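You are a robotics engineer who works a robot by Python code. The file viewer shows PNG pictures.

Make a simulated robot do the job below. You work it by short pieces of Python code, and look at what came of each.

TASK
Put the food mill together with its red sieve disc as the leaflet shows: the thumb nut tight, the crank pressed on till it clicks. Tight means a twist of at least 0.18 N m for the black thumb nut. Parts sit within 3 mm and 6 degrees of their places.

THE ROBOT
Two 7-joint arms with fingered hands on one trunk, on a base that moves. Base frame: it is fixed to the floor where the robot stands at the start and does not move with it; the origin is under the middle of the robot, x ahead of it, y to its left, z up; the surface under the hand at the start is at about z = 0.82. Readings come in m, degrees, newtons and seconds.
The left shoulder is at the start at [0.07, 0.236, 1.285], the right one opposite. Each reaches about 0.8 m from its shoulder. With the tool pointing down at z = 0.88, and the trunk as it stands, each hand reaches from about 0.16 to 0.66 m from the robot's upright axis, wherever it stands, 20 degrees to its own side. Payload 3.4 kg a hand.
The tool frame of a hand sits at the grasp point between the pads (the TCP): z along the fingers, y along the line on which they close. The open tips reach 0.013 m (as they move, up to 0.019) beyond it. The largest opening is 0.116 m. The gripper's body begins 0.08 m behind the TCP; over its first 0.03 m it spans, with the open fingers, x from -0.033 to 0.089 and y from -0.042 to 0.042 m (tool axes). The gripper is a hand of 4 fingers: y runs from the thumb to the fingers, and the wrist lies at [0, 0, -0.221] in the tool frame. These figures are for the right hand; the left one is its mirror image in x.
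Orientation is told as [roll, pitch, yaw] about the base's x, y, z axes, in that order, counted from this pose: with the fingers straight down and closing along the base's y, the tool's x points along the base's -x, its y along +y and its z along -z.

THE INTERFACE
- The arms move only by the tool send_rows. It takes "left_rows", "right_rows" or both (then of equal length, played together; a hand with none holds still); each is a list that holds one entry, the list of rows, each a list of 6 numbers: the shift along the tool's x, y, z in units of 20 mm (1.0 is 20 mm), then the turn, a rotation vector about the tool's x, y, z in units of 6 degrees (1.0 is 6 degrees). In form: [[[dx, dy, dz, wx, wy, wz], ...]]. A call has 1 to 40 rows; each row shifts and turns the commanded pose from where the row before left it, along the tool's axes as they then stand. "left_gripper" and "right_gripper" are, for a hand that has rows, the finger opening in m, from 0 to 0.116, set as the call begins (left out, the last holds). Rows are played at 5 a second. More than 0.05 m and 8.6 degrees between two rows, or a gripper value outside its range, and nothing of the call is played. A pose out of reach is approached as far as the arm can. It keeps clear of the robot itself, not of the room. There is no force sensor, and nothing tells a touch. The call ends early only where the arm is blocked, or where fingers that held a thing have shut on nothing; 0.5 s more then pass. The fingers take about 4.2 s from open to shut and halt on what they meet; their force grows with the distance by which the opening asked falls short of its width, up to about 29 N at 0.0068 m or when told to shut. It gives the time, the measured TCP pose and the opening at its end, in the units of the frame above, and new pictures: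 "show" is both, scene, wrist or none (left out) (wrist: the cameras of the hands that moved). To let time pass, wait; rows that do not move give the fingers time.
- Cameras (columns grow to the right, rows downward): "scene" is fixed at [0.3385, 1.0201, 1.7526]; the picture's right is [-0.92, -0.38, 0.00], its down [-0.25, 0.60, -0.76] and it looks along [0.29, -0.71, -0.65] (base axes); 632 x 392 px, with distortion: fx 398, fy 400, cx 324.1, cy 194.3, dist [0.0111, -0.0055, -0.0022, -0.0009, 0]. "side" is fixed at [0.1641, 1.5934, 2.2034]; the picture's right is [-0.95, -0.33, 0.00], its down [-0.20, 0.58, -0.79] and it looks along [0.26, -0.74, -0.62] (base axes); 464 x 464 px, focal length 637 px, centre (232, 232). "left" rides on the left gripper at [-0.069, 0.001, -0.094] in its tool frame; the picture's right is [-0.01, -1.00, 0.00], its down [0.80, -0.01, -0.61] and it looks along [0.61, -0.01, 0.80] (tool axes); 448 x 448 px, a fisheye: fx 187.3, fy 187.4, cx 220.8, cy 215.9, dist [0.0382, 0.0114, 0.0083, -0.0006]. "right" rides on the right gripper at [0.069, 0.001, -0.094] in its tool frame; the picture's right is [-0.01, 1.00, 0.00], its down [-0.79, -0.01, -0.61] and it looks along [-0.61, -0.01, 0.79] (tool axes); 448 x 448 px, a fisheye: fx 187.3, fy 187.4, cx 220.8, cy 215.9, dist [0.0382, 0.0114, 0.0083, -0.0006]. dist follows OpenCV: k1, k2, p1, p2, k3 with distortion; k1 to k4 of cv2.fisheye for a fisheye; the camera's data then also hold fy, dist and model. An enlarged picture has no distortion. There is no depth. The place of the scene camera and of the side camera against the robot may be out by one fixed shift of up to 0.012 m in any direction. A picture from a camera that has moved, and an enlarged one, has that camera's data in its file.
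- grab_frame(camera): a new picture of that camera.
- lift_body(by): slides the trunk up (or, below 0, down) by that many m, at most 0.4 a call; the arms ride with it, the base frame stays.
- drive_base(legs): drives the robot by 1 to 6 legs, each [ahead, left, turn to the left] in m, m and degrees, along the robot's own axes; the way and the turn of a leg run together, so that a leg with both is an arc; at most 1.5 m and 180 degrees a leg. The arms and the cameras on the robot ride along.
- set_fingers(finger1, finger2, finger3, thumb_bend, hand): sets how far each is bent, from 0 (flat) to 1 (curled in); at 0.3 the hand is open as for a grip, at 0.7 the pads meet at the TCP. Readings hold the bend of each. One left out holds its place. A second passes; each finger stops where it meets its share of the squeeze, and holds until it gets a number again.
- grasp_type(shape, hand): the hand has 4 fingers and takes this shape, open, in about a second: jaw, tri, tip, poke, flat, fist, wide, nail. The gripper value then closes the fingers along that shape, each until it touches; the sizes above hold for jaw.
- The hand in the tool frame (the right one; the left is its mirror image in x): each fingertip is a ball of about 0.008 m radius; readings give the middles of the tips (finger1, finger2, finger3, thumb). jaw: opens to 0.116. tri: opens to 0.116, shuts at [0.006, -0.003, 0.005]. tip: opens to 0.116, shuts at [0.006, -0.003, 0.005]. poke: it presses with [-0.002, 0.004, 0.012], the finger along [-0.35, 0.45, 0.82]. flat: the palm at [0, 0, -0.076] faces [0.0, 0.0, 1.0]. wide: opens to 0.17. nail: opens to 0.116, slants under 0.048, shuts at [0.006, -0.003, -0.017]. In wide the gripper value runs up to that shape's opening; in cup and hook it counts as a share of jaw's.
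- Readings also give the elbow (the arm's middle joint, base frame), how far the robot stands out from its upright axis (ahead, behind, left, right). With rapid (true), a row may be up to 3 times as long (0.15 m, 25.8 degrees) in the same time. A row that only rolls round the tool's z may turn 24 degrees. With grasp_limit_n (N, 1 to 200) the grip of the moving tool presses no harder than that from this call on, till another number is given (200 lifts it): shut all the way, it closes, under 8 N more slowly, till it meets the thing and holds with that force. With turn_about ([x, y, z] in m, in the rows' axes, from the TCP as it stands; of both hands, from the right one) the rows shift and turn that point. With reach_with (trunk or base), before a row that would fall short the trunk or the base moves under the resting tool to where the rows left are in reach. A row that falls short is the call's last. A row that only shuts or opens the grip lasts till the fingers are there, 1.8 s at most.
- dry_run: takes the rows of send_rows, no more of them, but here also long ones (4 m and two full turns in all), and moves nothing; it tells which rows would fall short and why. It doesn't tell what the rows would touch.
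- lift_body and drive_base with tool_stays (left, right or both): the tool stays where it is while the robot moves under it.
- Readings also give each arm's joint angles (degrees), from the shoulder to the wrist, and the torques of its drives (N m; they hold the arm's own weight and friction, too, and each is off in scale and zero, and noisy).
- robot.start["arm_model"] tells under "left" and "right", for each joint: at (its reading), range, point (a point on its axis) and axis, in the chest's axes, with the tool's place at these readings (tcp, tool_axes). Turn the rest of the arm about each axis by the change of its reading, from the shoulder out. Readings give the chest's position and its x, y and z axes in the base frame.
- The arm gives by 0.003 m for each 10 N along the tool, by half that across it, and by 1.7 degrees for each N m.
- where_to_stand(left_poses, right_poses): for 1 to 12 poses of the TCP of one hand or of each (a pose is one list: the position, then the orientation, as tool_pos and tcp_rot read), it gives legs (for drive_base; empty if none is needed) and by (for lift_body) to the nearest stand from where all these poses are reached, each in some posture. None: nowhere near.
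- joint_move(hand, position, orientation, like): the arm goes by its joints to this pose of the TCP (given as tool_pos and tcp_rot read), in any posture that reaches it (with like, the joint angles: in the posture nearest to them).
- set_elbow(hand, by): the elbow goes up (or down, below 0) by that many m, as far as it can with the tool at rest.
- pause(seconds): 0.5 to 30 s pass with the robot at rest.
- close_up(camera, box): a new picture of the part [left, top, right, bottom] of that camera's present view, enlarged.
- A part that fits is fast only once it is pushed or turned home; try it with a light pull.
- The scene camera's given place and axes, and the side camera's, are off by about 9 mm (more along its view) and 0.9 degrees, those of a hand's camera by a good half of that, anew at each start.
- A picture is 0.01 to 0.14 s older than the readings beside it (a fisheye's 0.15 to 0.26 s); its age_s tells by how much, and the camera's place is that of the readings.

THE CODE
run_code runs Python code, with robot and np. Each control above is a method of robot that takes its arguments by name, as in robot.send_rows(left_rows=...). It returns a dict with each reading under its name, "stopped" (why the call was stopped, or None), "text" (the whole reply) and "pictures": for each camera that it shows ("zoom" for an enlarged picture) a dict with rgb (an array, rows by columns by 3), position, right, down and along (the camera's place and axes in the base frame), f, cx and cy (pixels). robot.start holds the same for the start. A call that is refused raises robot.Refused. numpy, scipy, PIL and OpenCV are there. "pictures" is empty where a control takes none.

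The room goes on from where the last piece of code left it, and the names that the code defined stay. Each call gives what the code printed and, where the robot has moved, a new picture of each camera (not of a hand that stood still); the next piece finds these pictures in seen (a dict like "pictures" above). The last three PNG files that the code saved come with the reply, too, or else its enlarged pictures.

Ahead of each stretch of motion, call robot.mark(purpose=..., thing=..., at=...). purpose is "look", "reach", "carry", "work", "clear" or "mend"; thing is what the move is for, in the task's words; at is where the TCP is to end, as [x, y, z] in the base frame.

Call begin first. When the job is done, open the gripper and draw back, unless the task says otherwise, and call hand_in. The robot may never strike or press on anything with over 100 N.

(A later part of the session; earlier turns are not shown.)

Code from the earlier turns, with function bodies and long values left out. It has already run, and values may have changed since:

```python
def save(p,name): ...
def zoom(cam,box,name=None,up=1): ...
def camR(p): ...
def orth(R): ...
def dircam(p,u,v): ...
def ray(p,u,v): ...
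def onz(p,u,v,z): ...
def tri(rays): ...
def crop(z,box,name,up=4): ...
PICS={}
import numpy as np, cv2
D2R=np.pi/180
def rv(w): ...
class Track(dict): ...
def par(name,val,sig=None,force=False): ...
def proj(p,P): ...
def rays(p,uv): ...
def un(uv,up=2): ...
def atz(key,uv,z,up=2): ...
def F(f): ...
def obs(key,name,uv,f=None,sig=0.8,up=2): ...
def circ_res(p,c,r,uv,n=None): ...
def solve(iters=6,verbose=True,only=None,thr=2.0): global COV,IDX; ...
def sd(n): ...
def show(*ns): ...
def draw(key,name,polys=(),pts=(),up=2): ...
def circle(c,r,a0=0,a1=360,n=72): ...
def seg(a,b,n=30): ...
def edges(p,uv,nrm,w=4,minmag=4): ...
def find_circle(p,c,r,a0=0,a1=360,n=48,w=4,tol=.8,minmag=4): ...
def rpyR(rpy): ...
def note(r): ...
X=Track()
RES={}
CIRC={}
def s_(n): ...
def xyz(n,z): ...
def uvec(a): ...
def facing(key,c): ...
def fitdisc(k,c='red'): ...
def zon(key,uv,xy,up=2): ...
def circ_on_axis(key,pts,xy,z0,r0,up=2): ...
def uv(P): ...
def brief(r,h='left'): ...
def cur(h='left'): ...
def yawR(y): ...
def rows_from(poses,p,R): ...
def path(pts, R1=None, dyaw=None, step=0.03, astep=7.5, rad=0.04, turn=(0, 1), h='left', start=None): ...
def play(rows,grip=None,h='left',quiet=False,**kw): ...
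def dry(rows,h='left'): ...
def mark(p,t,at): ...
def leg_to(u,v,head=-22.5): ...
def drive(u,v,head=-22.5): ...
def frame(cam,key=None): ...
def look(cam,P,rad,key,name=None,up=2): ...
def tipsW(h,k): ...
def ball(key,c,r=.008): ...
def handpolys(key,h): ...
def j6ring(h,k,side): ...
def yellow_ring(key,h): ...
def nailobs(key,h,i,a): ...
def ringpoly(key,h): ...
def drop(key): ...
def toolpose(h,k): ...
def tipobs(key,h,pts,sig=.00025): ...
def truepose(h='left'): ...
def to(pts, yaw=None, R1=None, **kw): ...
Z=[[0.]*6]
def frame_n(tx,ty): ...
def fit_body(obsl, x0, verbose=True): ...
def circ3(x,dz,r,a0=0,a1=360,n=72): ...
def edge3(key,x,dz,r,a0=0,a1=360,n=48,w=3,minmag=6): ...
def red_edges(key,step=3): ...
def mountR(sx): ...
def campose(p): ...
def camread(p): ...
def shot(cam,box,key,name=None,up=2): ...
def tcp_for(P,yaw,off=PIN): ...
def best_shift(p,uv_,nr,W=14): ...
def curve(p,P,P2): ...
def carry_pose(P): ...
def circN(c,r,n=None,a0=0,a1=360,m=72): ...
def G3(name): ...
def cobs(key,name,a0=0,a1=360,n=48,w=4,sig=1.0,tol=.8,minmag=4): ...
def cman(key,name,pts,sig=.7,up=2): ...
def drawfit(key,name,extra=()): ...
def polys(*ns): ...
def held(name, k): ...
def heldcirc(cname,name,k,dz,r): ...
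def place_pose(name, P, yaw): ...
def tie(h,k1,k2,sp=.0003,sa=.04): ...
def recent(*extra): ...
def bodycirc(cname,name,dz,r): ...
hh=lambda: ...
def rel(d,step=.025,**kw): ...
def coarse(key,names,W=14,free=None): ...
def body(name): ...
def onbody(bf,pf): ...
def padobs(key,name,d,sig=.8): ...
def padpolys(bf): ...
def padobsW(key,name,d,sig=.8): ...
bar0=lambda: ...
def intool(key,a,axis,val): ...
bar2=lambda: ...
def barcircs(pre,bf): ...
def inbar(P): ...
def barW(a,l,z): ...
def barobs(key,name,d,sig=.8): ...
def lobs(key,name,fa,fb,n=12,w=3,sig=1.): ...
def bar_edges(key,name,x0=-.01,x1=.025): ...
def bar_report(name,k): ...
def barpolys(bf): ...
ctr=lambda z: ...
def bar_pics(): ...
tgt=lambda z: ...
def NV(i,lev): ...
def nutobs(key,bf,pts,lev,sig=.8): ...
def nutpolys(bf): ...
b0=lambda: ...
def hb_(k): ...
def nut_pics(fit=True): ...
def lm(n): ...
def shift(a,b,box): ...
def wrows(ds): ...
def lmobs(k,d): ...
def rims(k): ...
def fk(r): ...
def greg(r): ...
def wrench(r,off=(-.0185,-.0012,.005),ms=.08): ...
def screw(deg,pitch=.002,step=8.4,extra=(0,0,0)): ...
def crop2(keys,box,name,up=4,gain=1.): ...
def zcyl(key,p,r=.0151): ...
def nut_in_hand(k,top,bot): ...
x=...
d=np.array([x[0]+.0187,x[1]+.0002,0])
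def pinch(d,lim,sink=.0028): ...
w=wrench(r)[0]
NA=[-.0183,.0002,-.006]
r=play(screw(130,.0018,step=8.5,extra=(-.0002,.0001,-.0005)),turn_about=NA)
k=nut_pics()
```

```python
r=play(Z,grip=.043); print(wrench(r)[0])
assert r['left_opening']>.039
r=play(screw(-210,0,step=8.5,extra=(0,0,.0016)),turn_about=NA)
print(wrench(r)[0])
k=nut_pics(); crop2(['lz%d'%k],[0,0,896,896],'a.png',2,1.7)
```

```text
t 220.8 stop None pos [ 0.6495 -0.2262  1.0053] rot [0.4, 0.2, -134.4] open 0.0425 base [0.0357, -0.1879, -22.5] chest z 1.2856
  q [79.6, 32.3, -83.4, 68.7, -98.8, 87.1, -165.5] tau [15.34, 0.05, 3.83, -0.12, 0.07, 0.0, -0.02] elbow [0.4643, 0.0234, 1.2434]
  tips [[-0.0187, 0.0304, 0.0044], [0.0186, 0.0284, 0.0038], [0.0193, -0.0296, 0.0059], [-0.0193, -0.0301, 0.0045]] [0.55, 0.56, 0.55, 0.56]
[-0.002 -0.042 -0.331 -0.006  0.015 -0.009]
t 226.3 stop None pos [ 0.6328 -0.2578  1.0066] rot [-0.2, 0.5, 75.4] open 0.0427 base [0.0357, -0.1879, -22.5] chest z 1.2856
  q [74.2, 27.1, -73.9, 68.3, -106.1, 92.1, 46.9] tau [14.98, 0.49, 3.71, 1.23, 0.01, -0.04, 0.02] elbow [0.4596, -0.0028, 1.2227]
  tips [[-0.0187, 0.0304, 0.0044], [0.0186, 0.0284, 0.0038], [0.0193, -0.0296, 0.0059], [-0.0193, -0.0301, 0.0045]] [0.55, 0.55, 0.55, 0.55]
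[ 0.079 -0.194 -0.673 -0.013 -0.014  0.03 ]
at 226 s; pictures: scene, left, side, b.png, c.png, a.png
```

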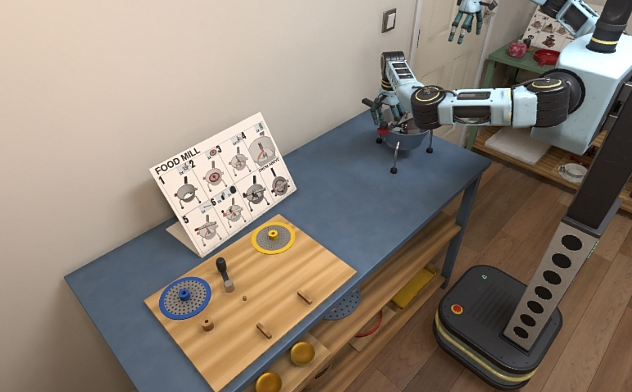

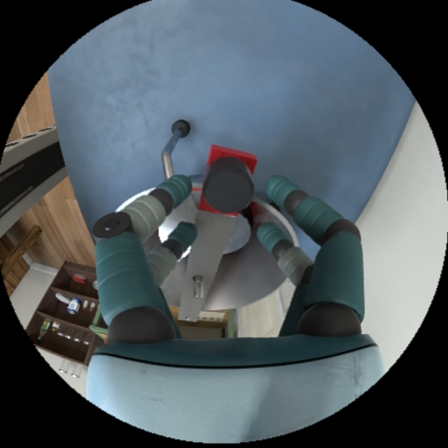

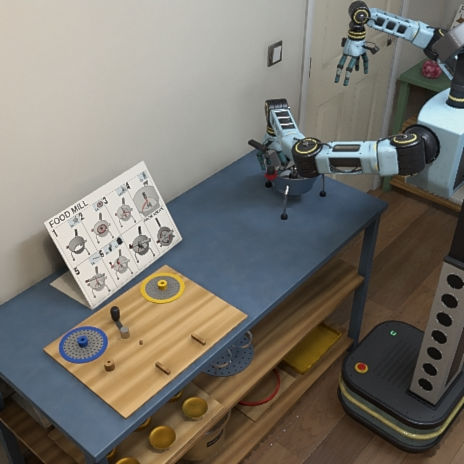

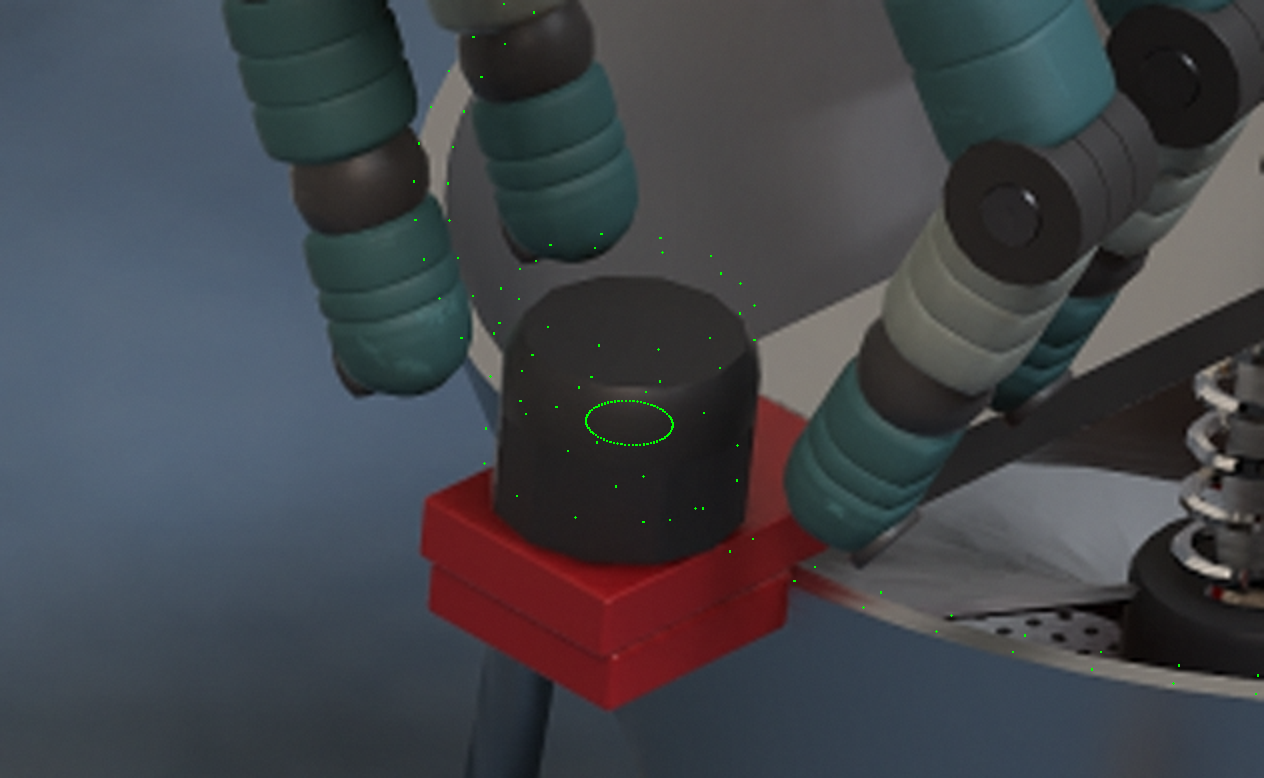

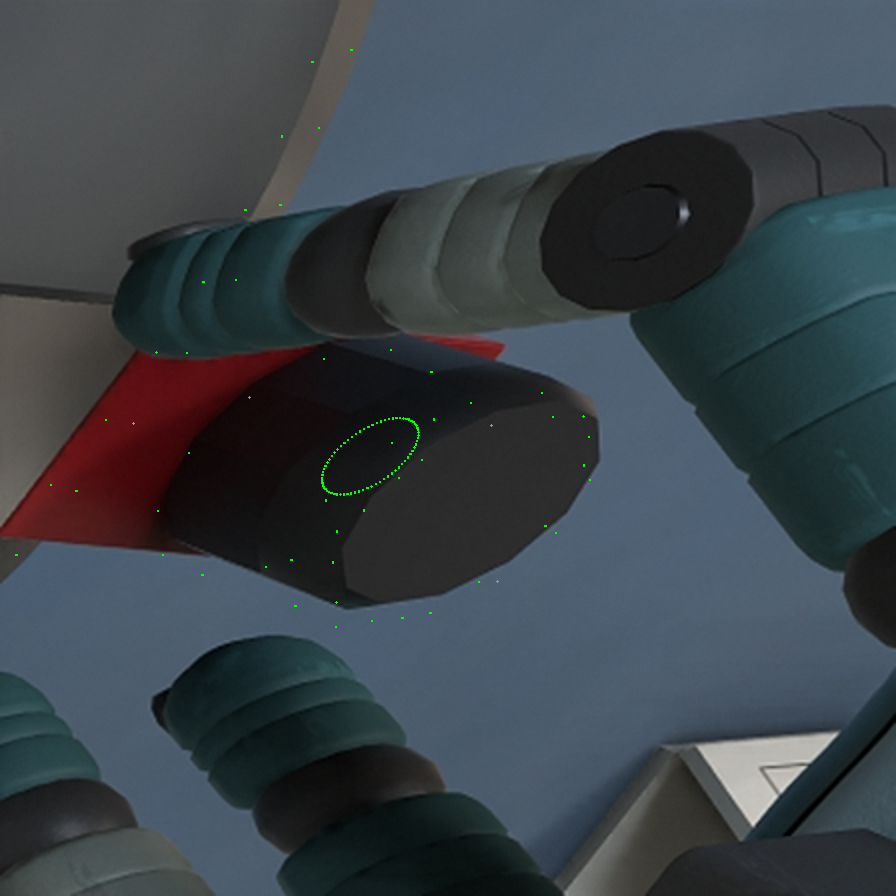

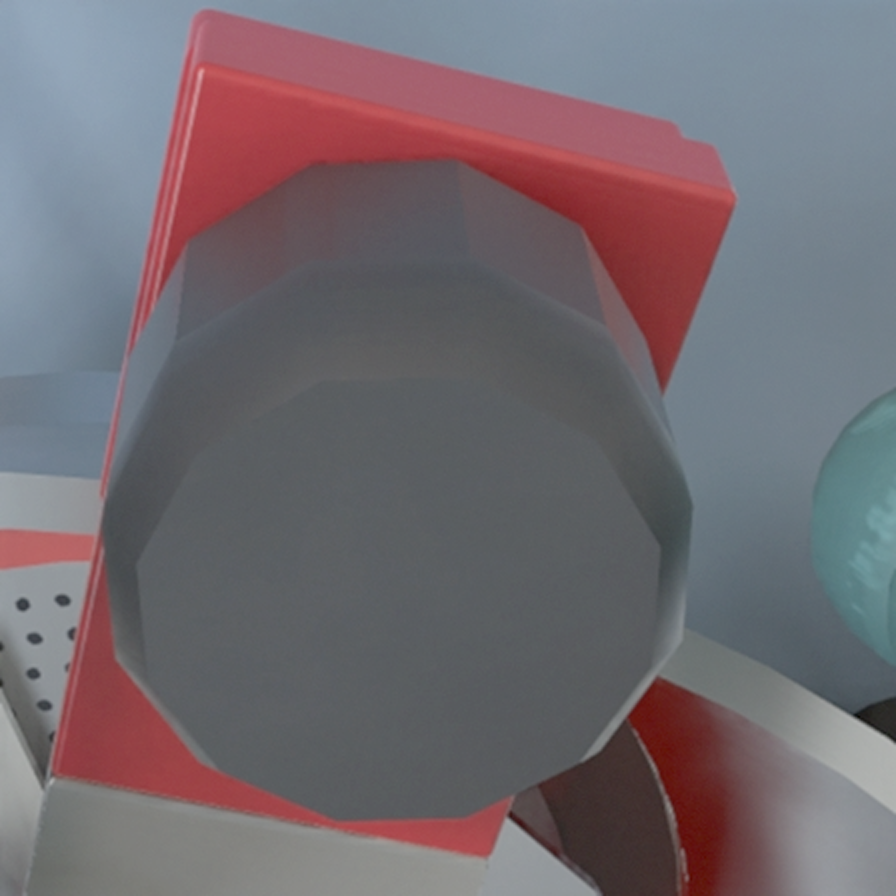

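```python
x=nut_in_hand(k,[(202,455),(323,381),(472,377),(594,439),(659,546),(652,660),(149,679),(137,566)],[(187,241),(311,165),(458,160),(581,227)])
d=np.array([x[0]+.0190,x[1]+.0000,0]); print(d)
r=pinch(d,22,.0026); w=wrench(r)[0]; print(w)
NA=[-.0185,.0001,-.006]
assert r['left_fingertips'][0][1]-r['left_fingertips'][3][1]<.042
shot('left',[195,145,270,220],'lzg')
r=play(screw(60,.00175,step=7.5,extra=(0,0,float(np.clip(-w[2]*.0003,-.0015,.0015)))),turn_about=NA); print(wrench(r)[0])
k=nut_pics(); crop2(['lzg','lz%d'%k],[0,0,896,896],'a.png',1.5,1.7)
```

```text
2.9
[-0.0181  0.0004 -0.0038 -0.0037 -0.0196  0.2147] 12.30205648327777
[0.0009 0.0004 0.    ]
t 230.8 stop None pos [ 0.6322 -0.2582  1.0038] rot [-0.1, 0.5, 75.2] open 0.0178 base [0.0358, -0.1879, -22.5] chest z 1.2856
  q [74.1, 27.1, -74.0, 68.3, -106.2, 92.0, 46.9] tau [14.71, -0.57, 3.11, 0.88, 0.28, 0.13, 0.01] elbow [0.4596, -0.0028, 1.2227]
  tips [[-0.0195, 0.0193, 0.0032], [0.0188, 0.0067, 0.0033], [0.0188, -0.004, 0.004], [-0.0195, -0.0206, 0.0025]] [0.62, 0.71, 0.72, 0.6]
[-1.173 -0.117 -1.921  0.011  0.005 -0.   ]
t 233.0 stop None pos [ 0.6175 -0.2447  1.0036] rot [0.3, 0.9, 15.3] open 0.0178 base [0.0358, -0.1879, -22.5] chest z 1.284
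  q [75.2, 31.3, -77.4, 74.5, -102.9, 91.4, -10.2] tau [15.25, 0.59, 4.05, 1.11, 0.22, 0.15, -0.06] elbow [0.4606, 0.0188, 1.2296]
  tips [[-0.0195, 0.0193, 0.0032], [0.0188, 0.0067, 0.0033], [0.0188, -0.004, 0.004], [-0.0189, -0.0195, 0.0021]] [0.62, 0.71, 0.72, 0.6]
[-1.165  0.305  0.476 -0.025  0.002 -0.06 ]
at 233 s; pictures: scene, left, side, b.png, c.png, a.png
```

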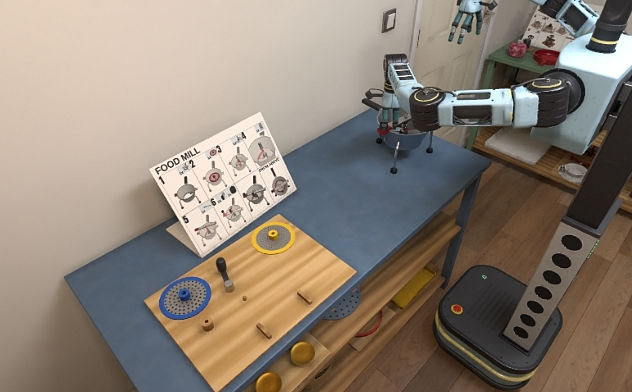

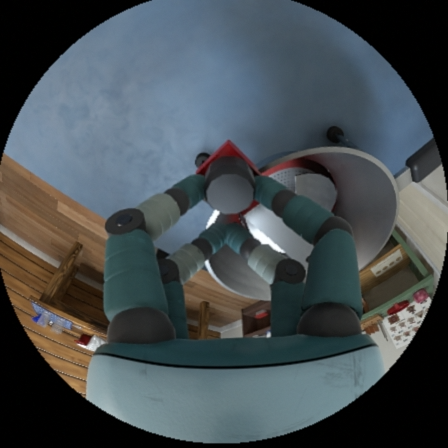

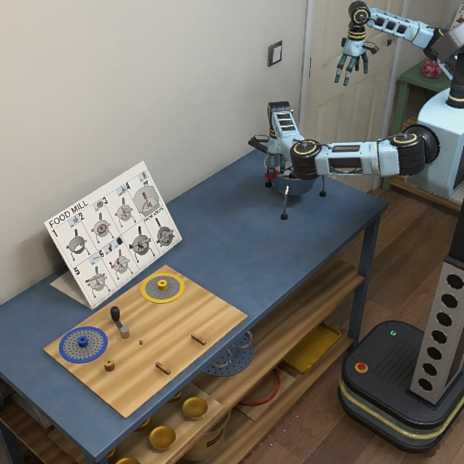

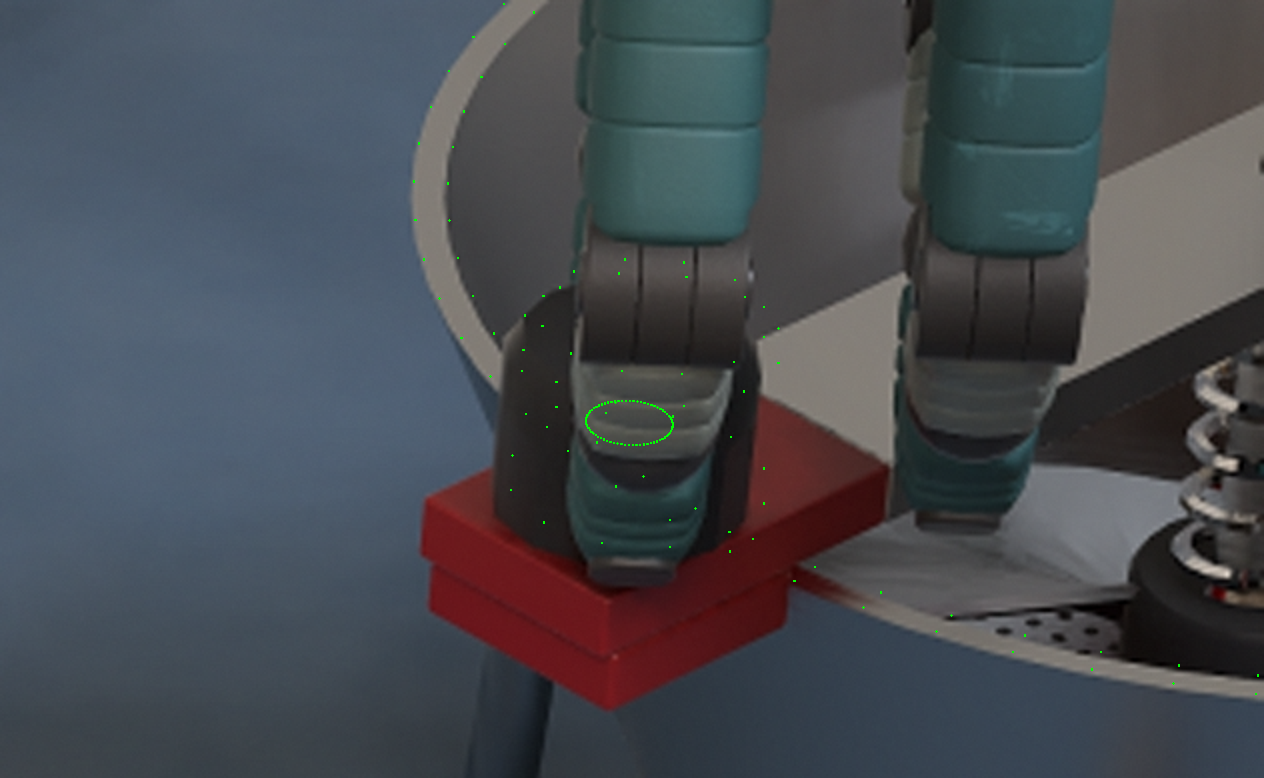

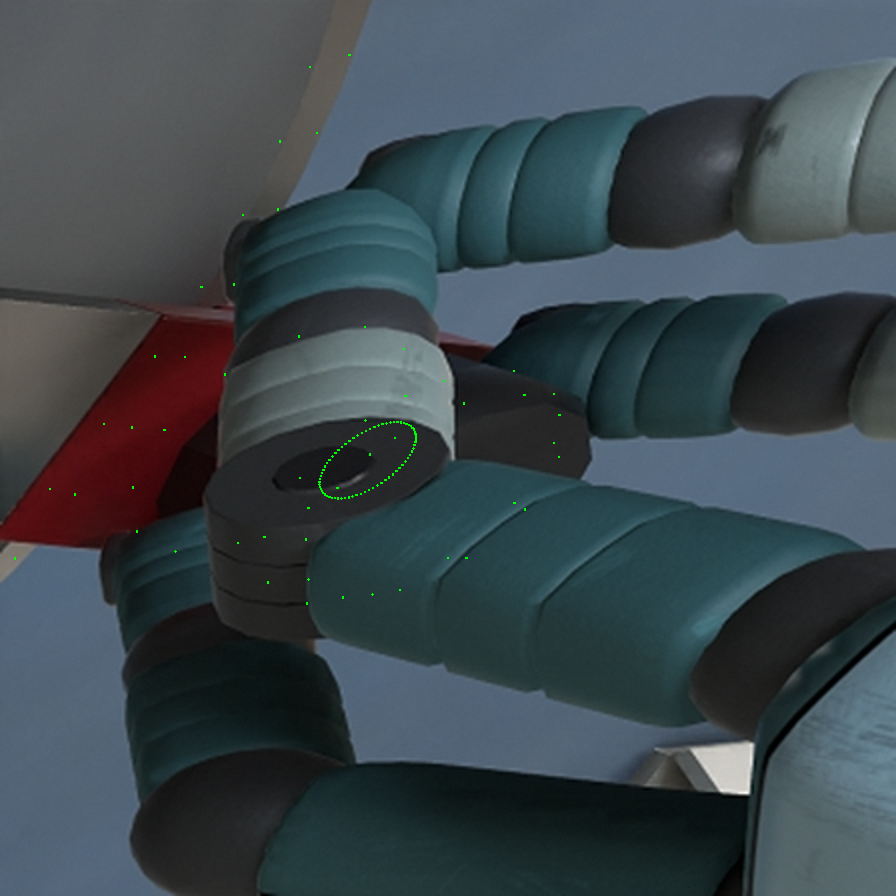

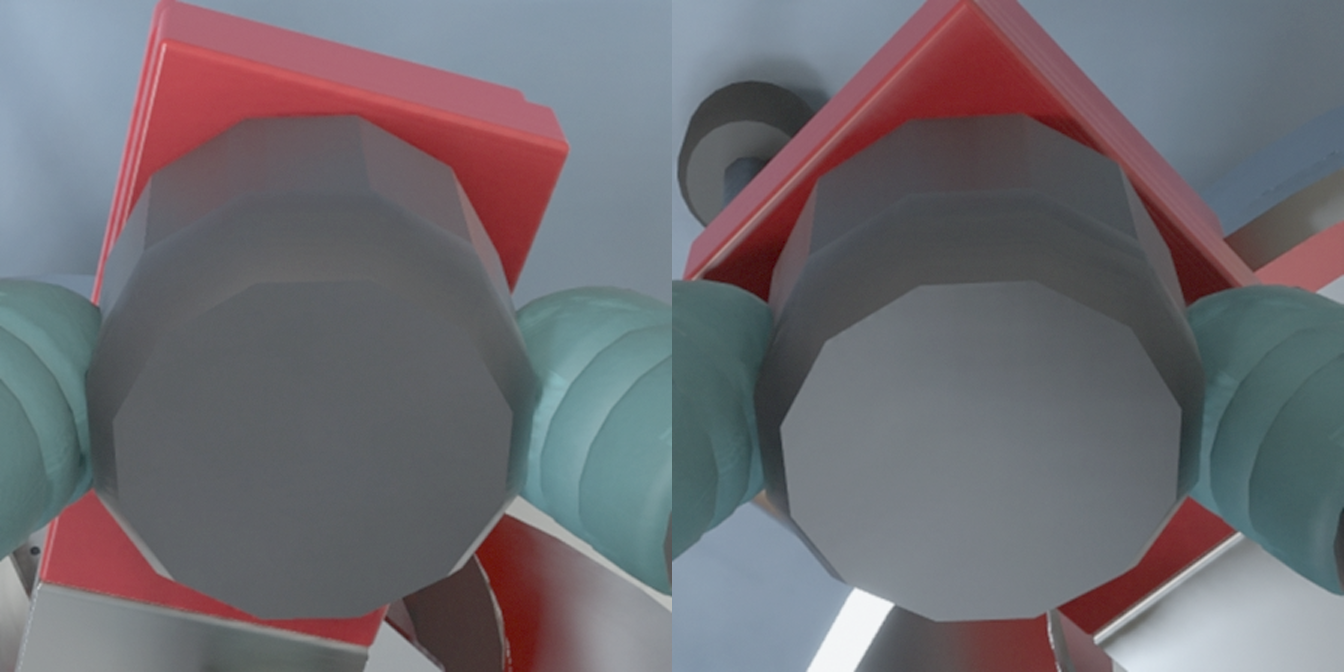

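```python
tot=60
for i in range(4):
    r=play(screw(25,.00175,step=8.4),turn_about=NA,quiet=True); tot+=25; w=wrench(r)[0]; print(tot,r['left_tcp_rot'],r['left_joint torques'][6],w,r['stopped'])
    if w[5]<-.15 or r['stopped']: break
k=nut_pics(); crop2(['lzg','lz%d'%k],[0,0,896,896],'a.png',1.5,1.7)
```

```text
85 [0.3, 1.0, -9.7] -0.1 [ 0.412 -0.801  0.203 -0.015  0.015 -0.076] None
110 [0.4, 0.7, -34.6] -0.14 [ 0.181 -1.951  1.205  0.009 -0.018 -0.109] None
135 [0.3, 0.9, -59.0] -0.4 [-1.03  -1.859  0.148 -0.005 -0.003 -0.359] None
at 236 s; pictures: scene, left, side, b.png, c.png, a.png
```

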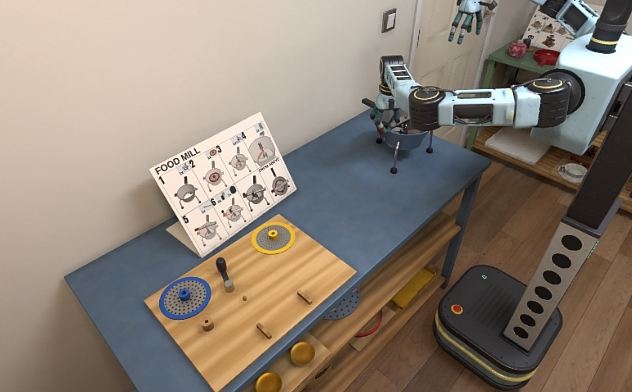

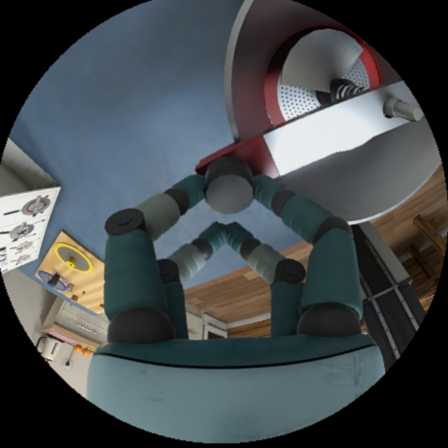

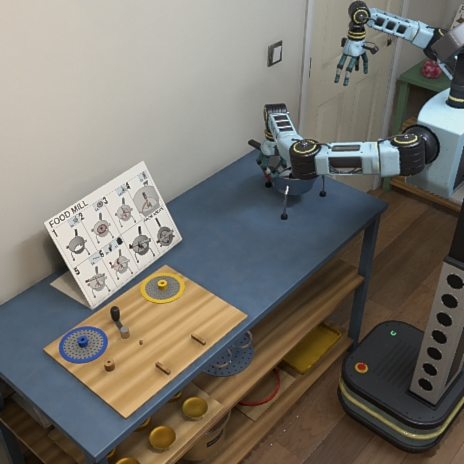

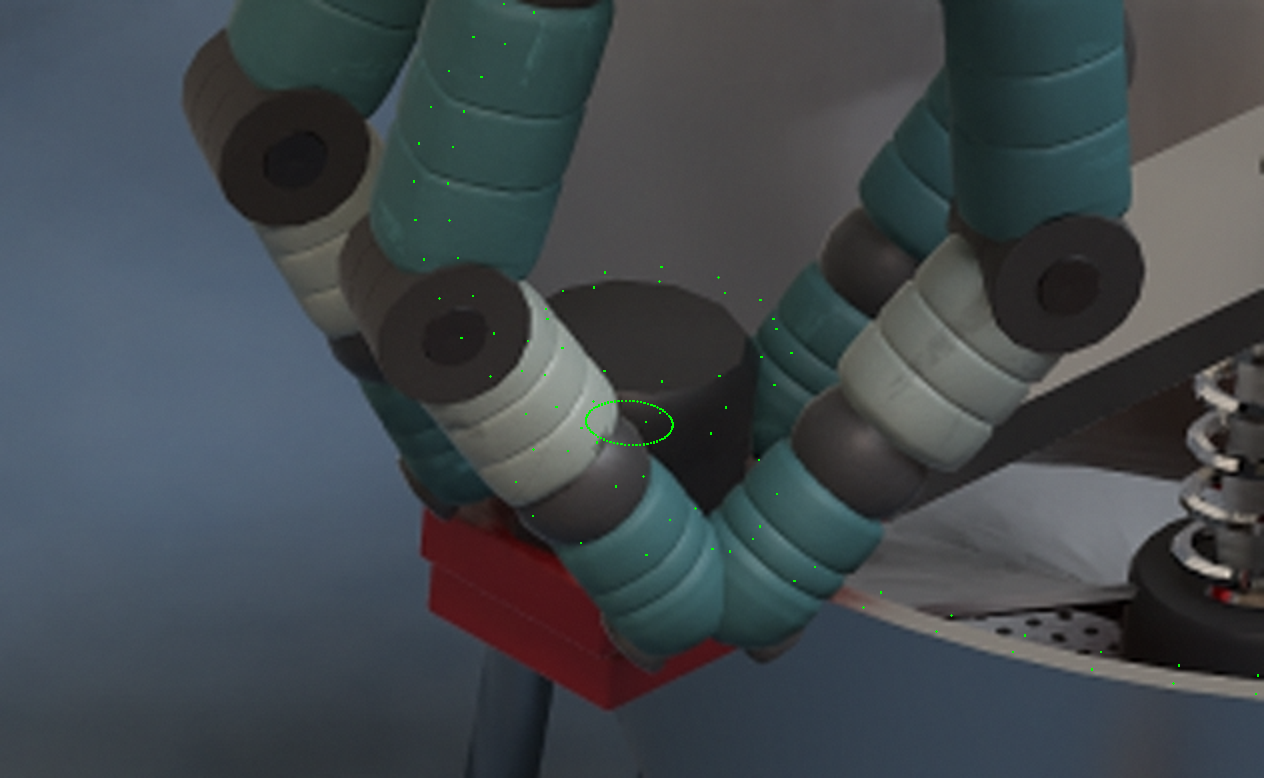

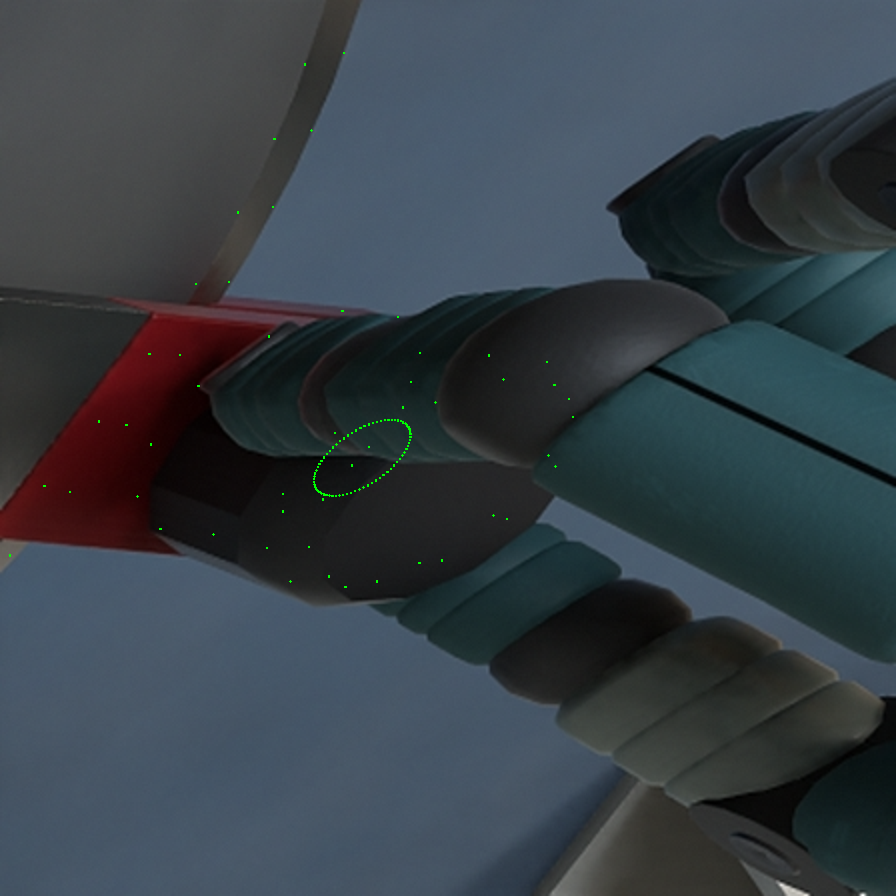

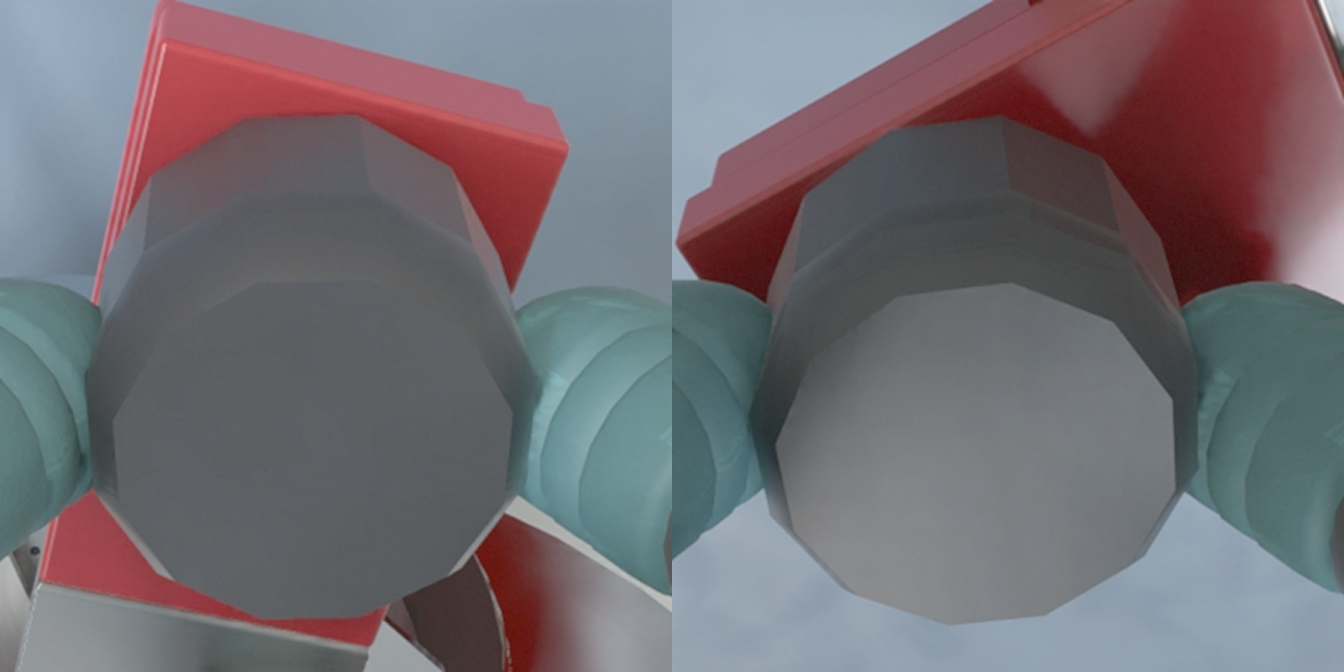

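```python
for i in range(3):
    g=robot.grab_frame(camera='scene')
    print(g.get('t'),g.get('left_joint torques'), wrench(g)[0] if 'left_joint torques' in g else list(g.keys()))
look('scene',[.88,.46,.85],.065,'crS','a.png'); look('side',[.88,.46,.85],.065,'crD','b.png')
shot('scene',[215,172,250,215],'lf3','c.png')
```

```text
None None ['stopped', 'text', 'taken', 'pictures']
None None ['stopped', 'text', 'taken', 'pictures']
None None ['stopped', 'text', 'taken', 'pictures']
at 236 s; pictures: a.png, b.png, c.png
```

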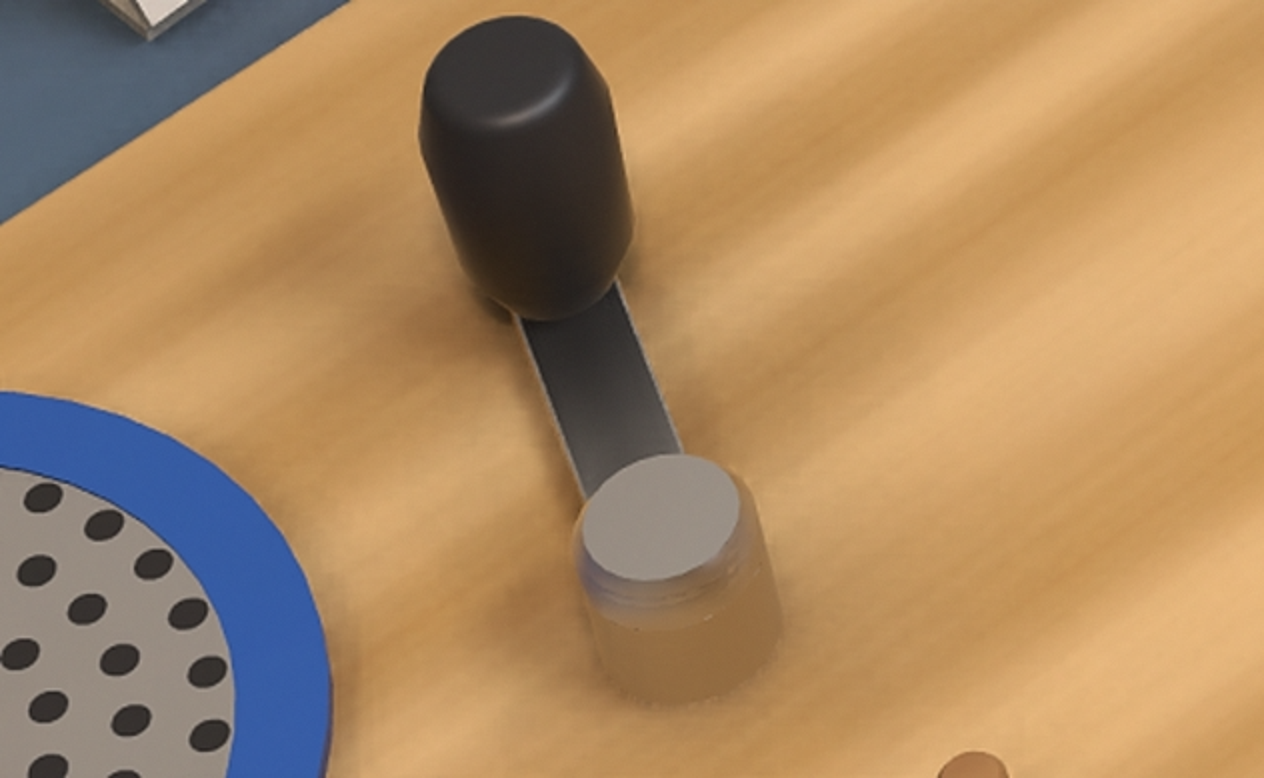

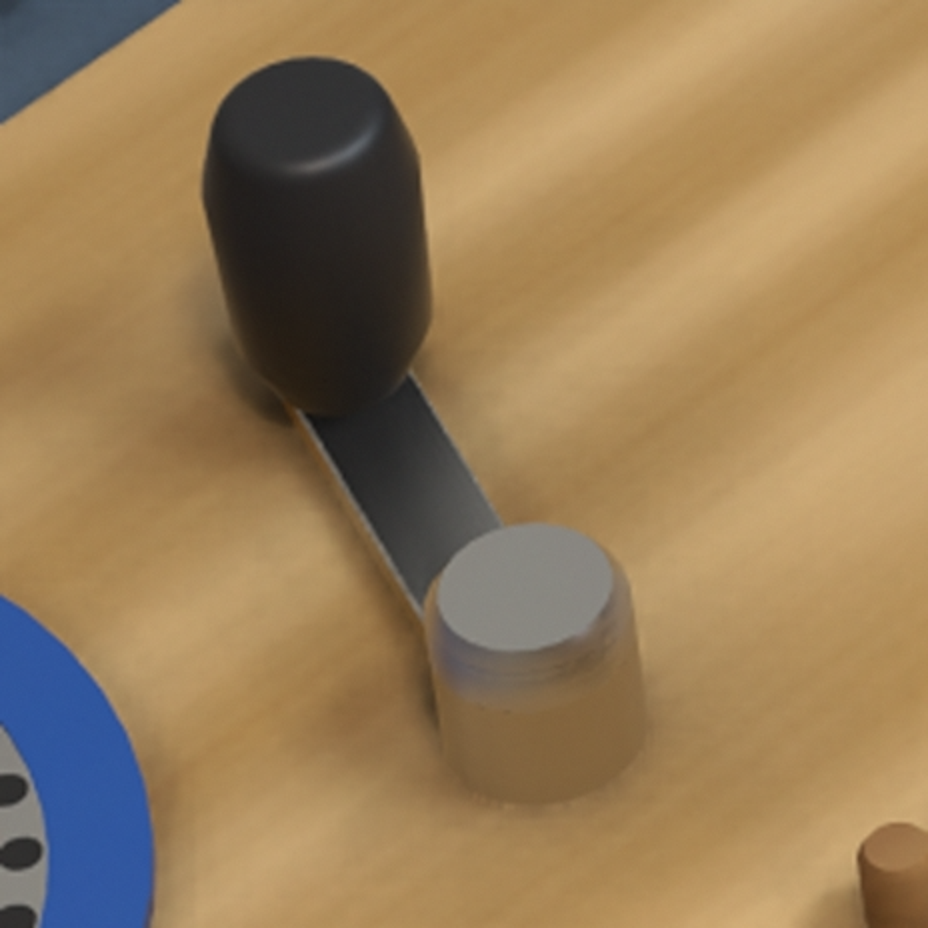

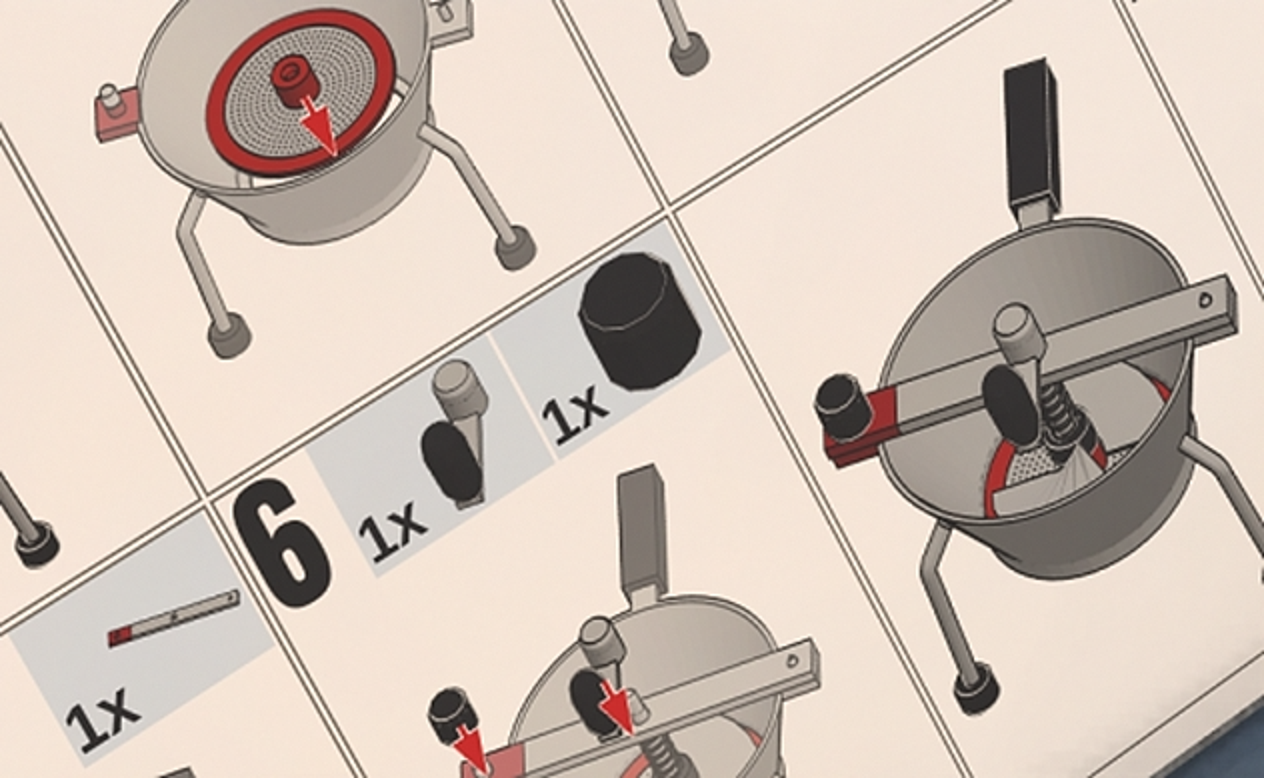

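```python
r=note(robot.pause(seconds=.5)); print(r['left_joint torques'],wrench(r)[0])
h=np.ravel(atz('crS',(661,517),.855)); kn=np.ravel(atz('crS',(508,68),.880)); print(h,kn,np.ravel(atz('crD',(526,587),.855)),np.ravel(atz('crD',(302,110),.880)))
par('cr0',[h[0],h[1],.855,0,0,-43*D2R],[.005,.005,.002,.01,.01,.1]); par('cd',[.068,.025,.0095,.007,-.018,.026,.014],[.005,.005,.002,.002,.003,.001,.001])
# cd: knob distance, knob top above hub top, knob top radius, arm half width, arm top, hub height, hub radius
def crank_circs(tag,bf):
    def mk(p,rr):
        def g():
            c,R=bf(); return c+R@np.array(p()),rr(),R[:,2]
        return g
    CIRC[tag+'t']=mk(lambda:[0,0,0],lambda:s_('r_ct')); CIRC[tag+'b']=mk(lambda:[0,0,-X['cd'][5]],lambda:X['cd'][6]); CIRC[tag+'s']=mk(lambda:[0,0,-.003],lambda:X['cd'][6]); CIRC[tag+'k']=mk(lambda:[X['cd'][0],0,X['cd'][1]],lambda:X['cd'][2])
def crankpolys(tag,bf):
    c,R=bf(); d=X['cd']
    return polys(tag+'t',tag+'b',tag+'s',tag+'k')+[np.array([c+R@[s,sg_*d[3],d[4]] for s in np.linspace(.012,.07,25)]) for sg_ in (1,-1)]
def armobs(key,bf,pts,sig=.00015):
    for j,p in enumerate(pts):
        def f(p=p):
            c,R=bf(); o,d=rays(PICS[key],un(p)); o=R.T@(o-c); d=R.T@d[0]; q=o+d*(X['cd'][4]-o[2])/d[2]; return np.array([(abs(q[1])-X['cd'][3])/sig])
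        RES[(key,'arm%d'%j)]=f
c0=lambda:body('cr0'); crank_circs('cr0',c0)
print(cobs('crS','cr0t',w=3),cobs('crD','cr0t',w=3))
armobs('crS',c0,[(518,318),(588,494),(618,282),(683,452)]); armobs('crD',c0,[(304,415),(423,596),(411,371),(502,526)],.0002)
kt=onbody(c0,lambda:np.array([X['cd'][0],0,X['cd'][1]])); obs('crS','kt',(508,68),kt,2); obs('crD','kt',(302,110),kt,2)
solve(5,False,only=['cr0','cd']); print(X['cr0'],X['cr0'][5]/D2R,X['cd'])
draw('crS','a.png',crankpolys('cr0',c0)); draw('crD','b.png',crankpolys('cr0',c0))
```

```text
[15.2, -1.51, 4.26, 1.41, 0.47, -0.3, -0.33] [-1.311 -2.09  -0.214  0.018 -0.015 -0.284]
[0.8606 0.481  0.855 ] [0.9111 0.4352 0.88  ] [0.8606 0.4808 0.855 ] [0.9118 0.4352 0.88  ]
44 46
[ 0.8608  0.4808  0.8549  0.002   0.0065 -0.725 ] -41.5420663908143 [ 0.0665  0.027   0.0095  0.0073 -0.02    0.026   0.014 ]
at 237 s; pictures: scene, side, a.png, b.png
```

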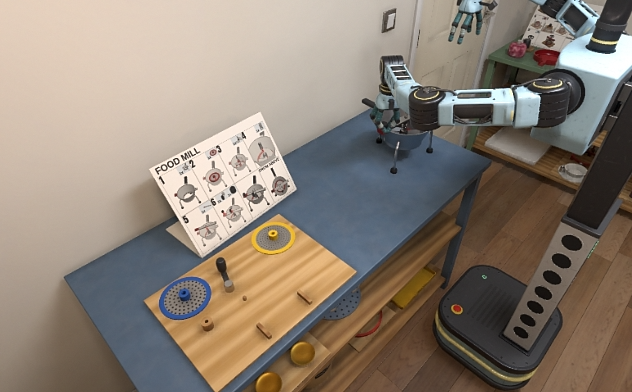

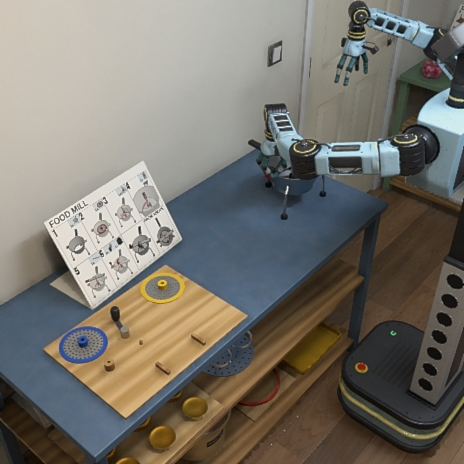

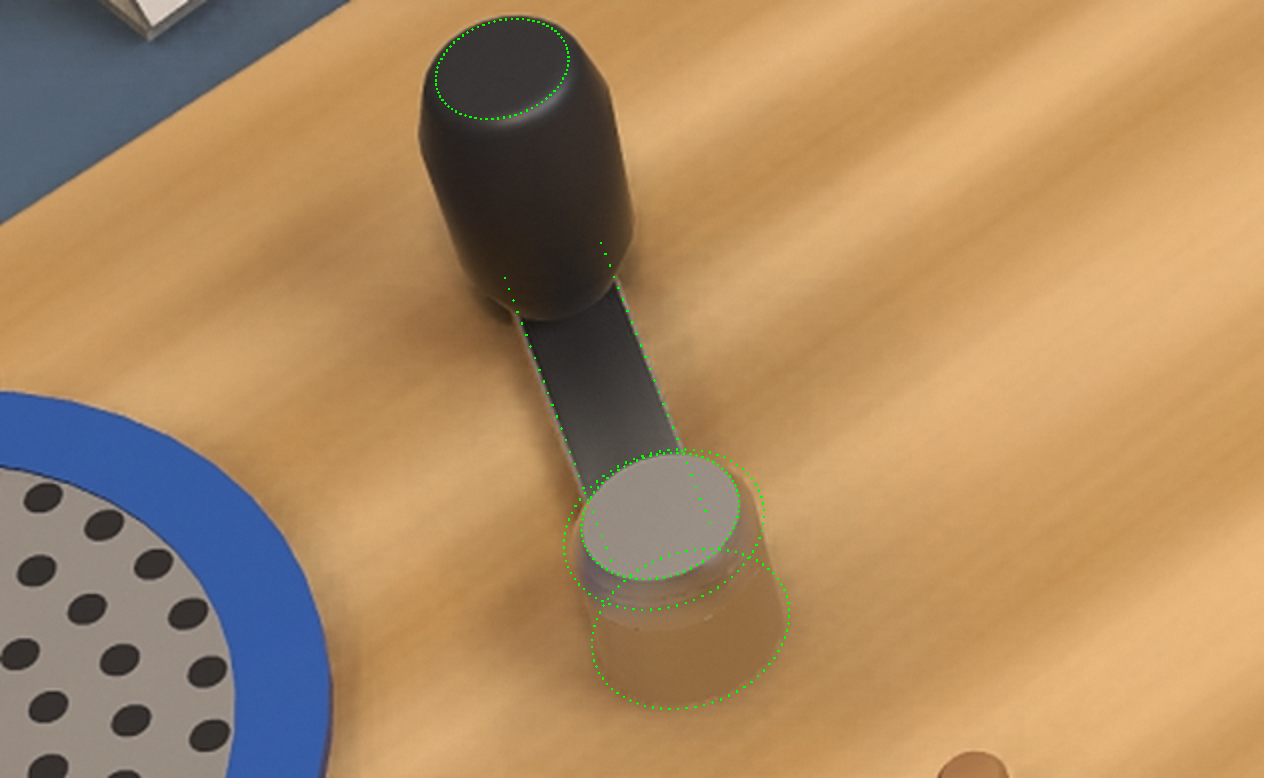

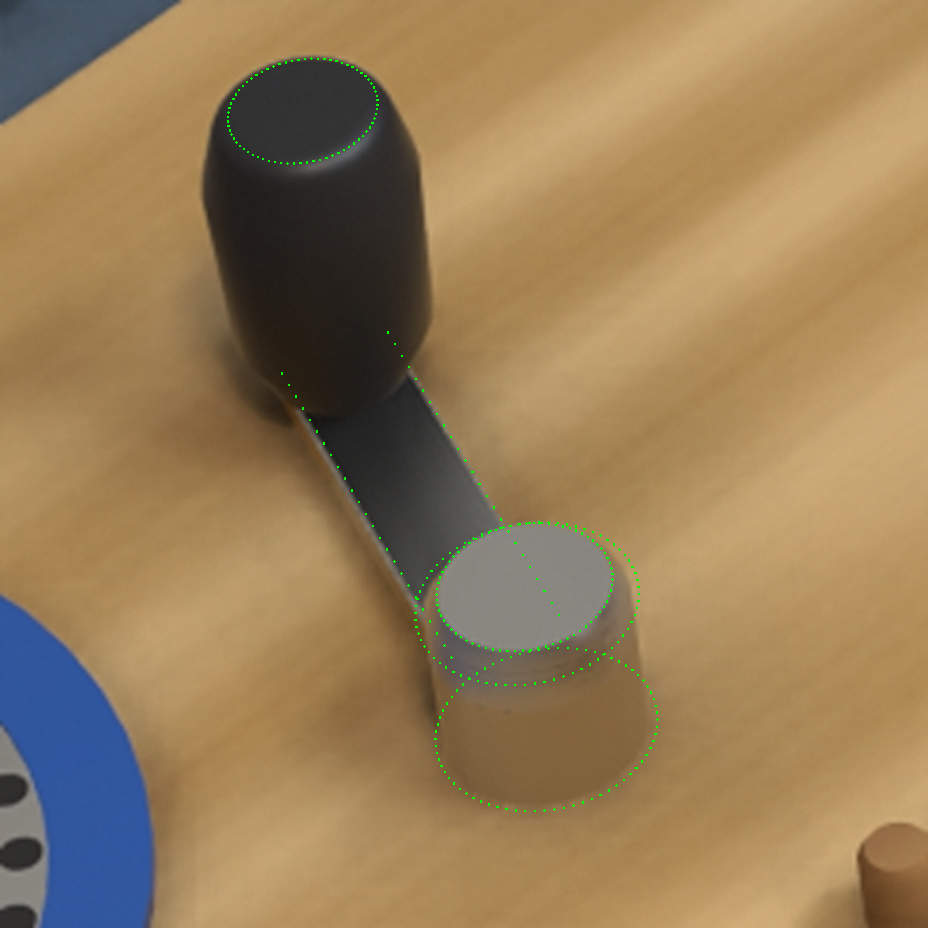

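```python
r=play(screw(6,0,step=3,extra=(.0003,.0005,0)),turn_about=NA); print(wrench(r)[0])
ko=k; k=nut_pics(); crop2(['lz%d'%ko,'lz%d'%k],[0,0,896,896],'a.png',1.5,1.7)
```

```text
t 237.8 stop None pos [ 0.628  -0.2217  1.0037] rot [0.3, 0.6, -64.9] open 0.0172 base [0.0357, -0.1879, -22.5] chest z 1.2852
  q [77.6, 34.7, -81.2, 75.5, -100.8, 89.5, -92.0] tau [15.41, -0.44, 4.16, 0.7, 0.09, -0.09, -0.42] elbow [0.4616, 0.0361, 1.2397]
  tips [[-0.0191, 0.0184, 0.0035], [0.0188, 0.0067, 0.0033], [0.0188, -0.004, 0.004], [-0.0192, -0.0197, 0.0044]] [0.62, 0.71, 0.72, 0.61]
[-0.134 -0.399  0.087  0.002  0.005 -0.405]
at 238 s; pictures: scene, left, side, b.png, c.png, a.png
```

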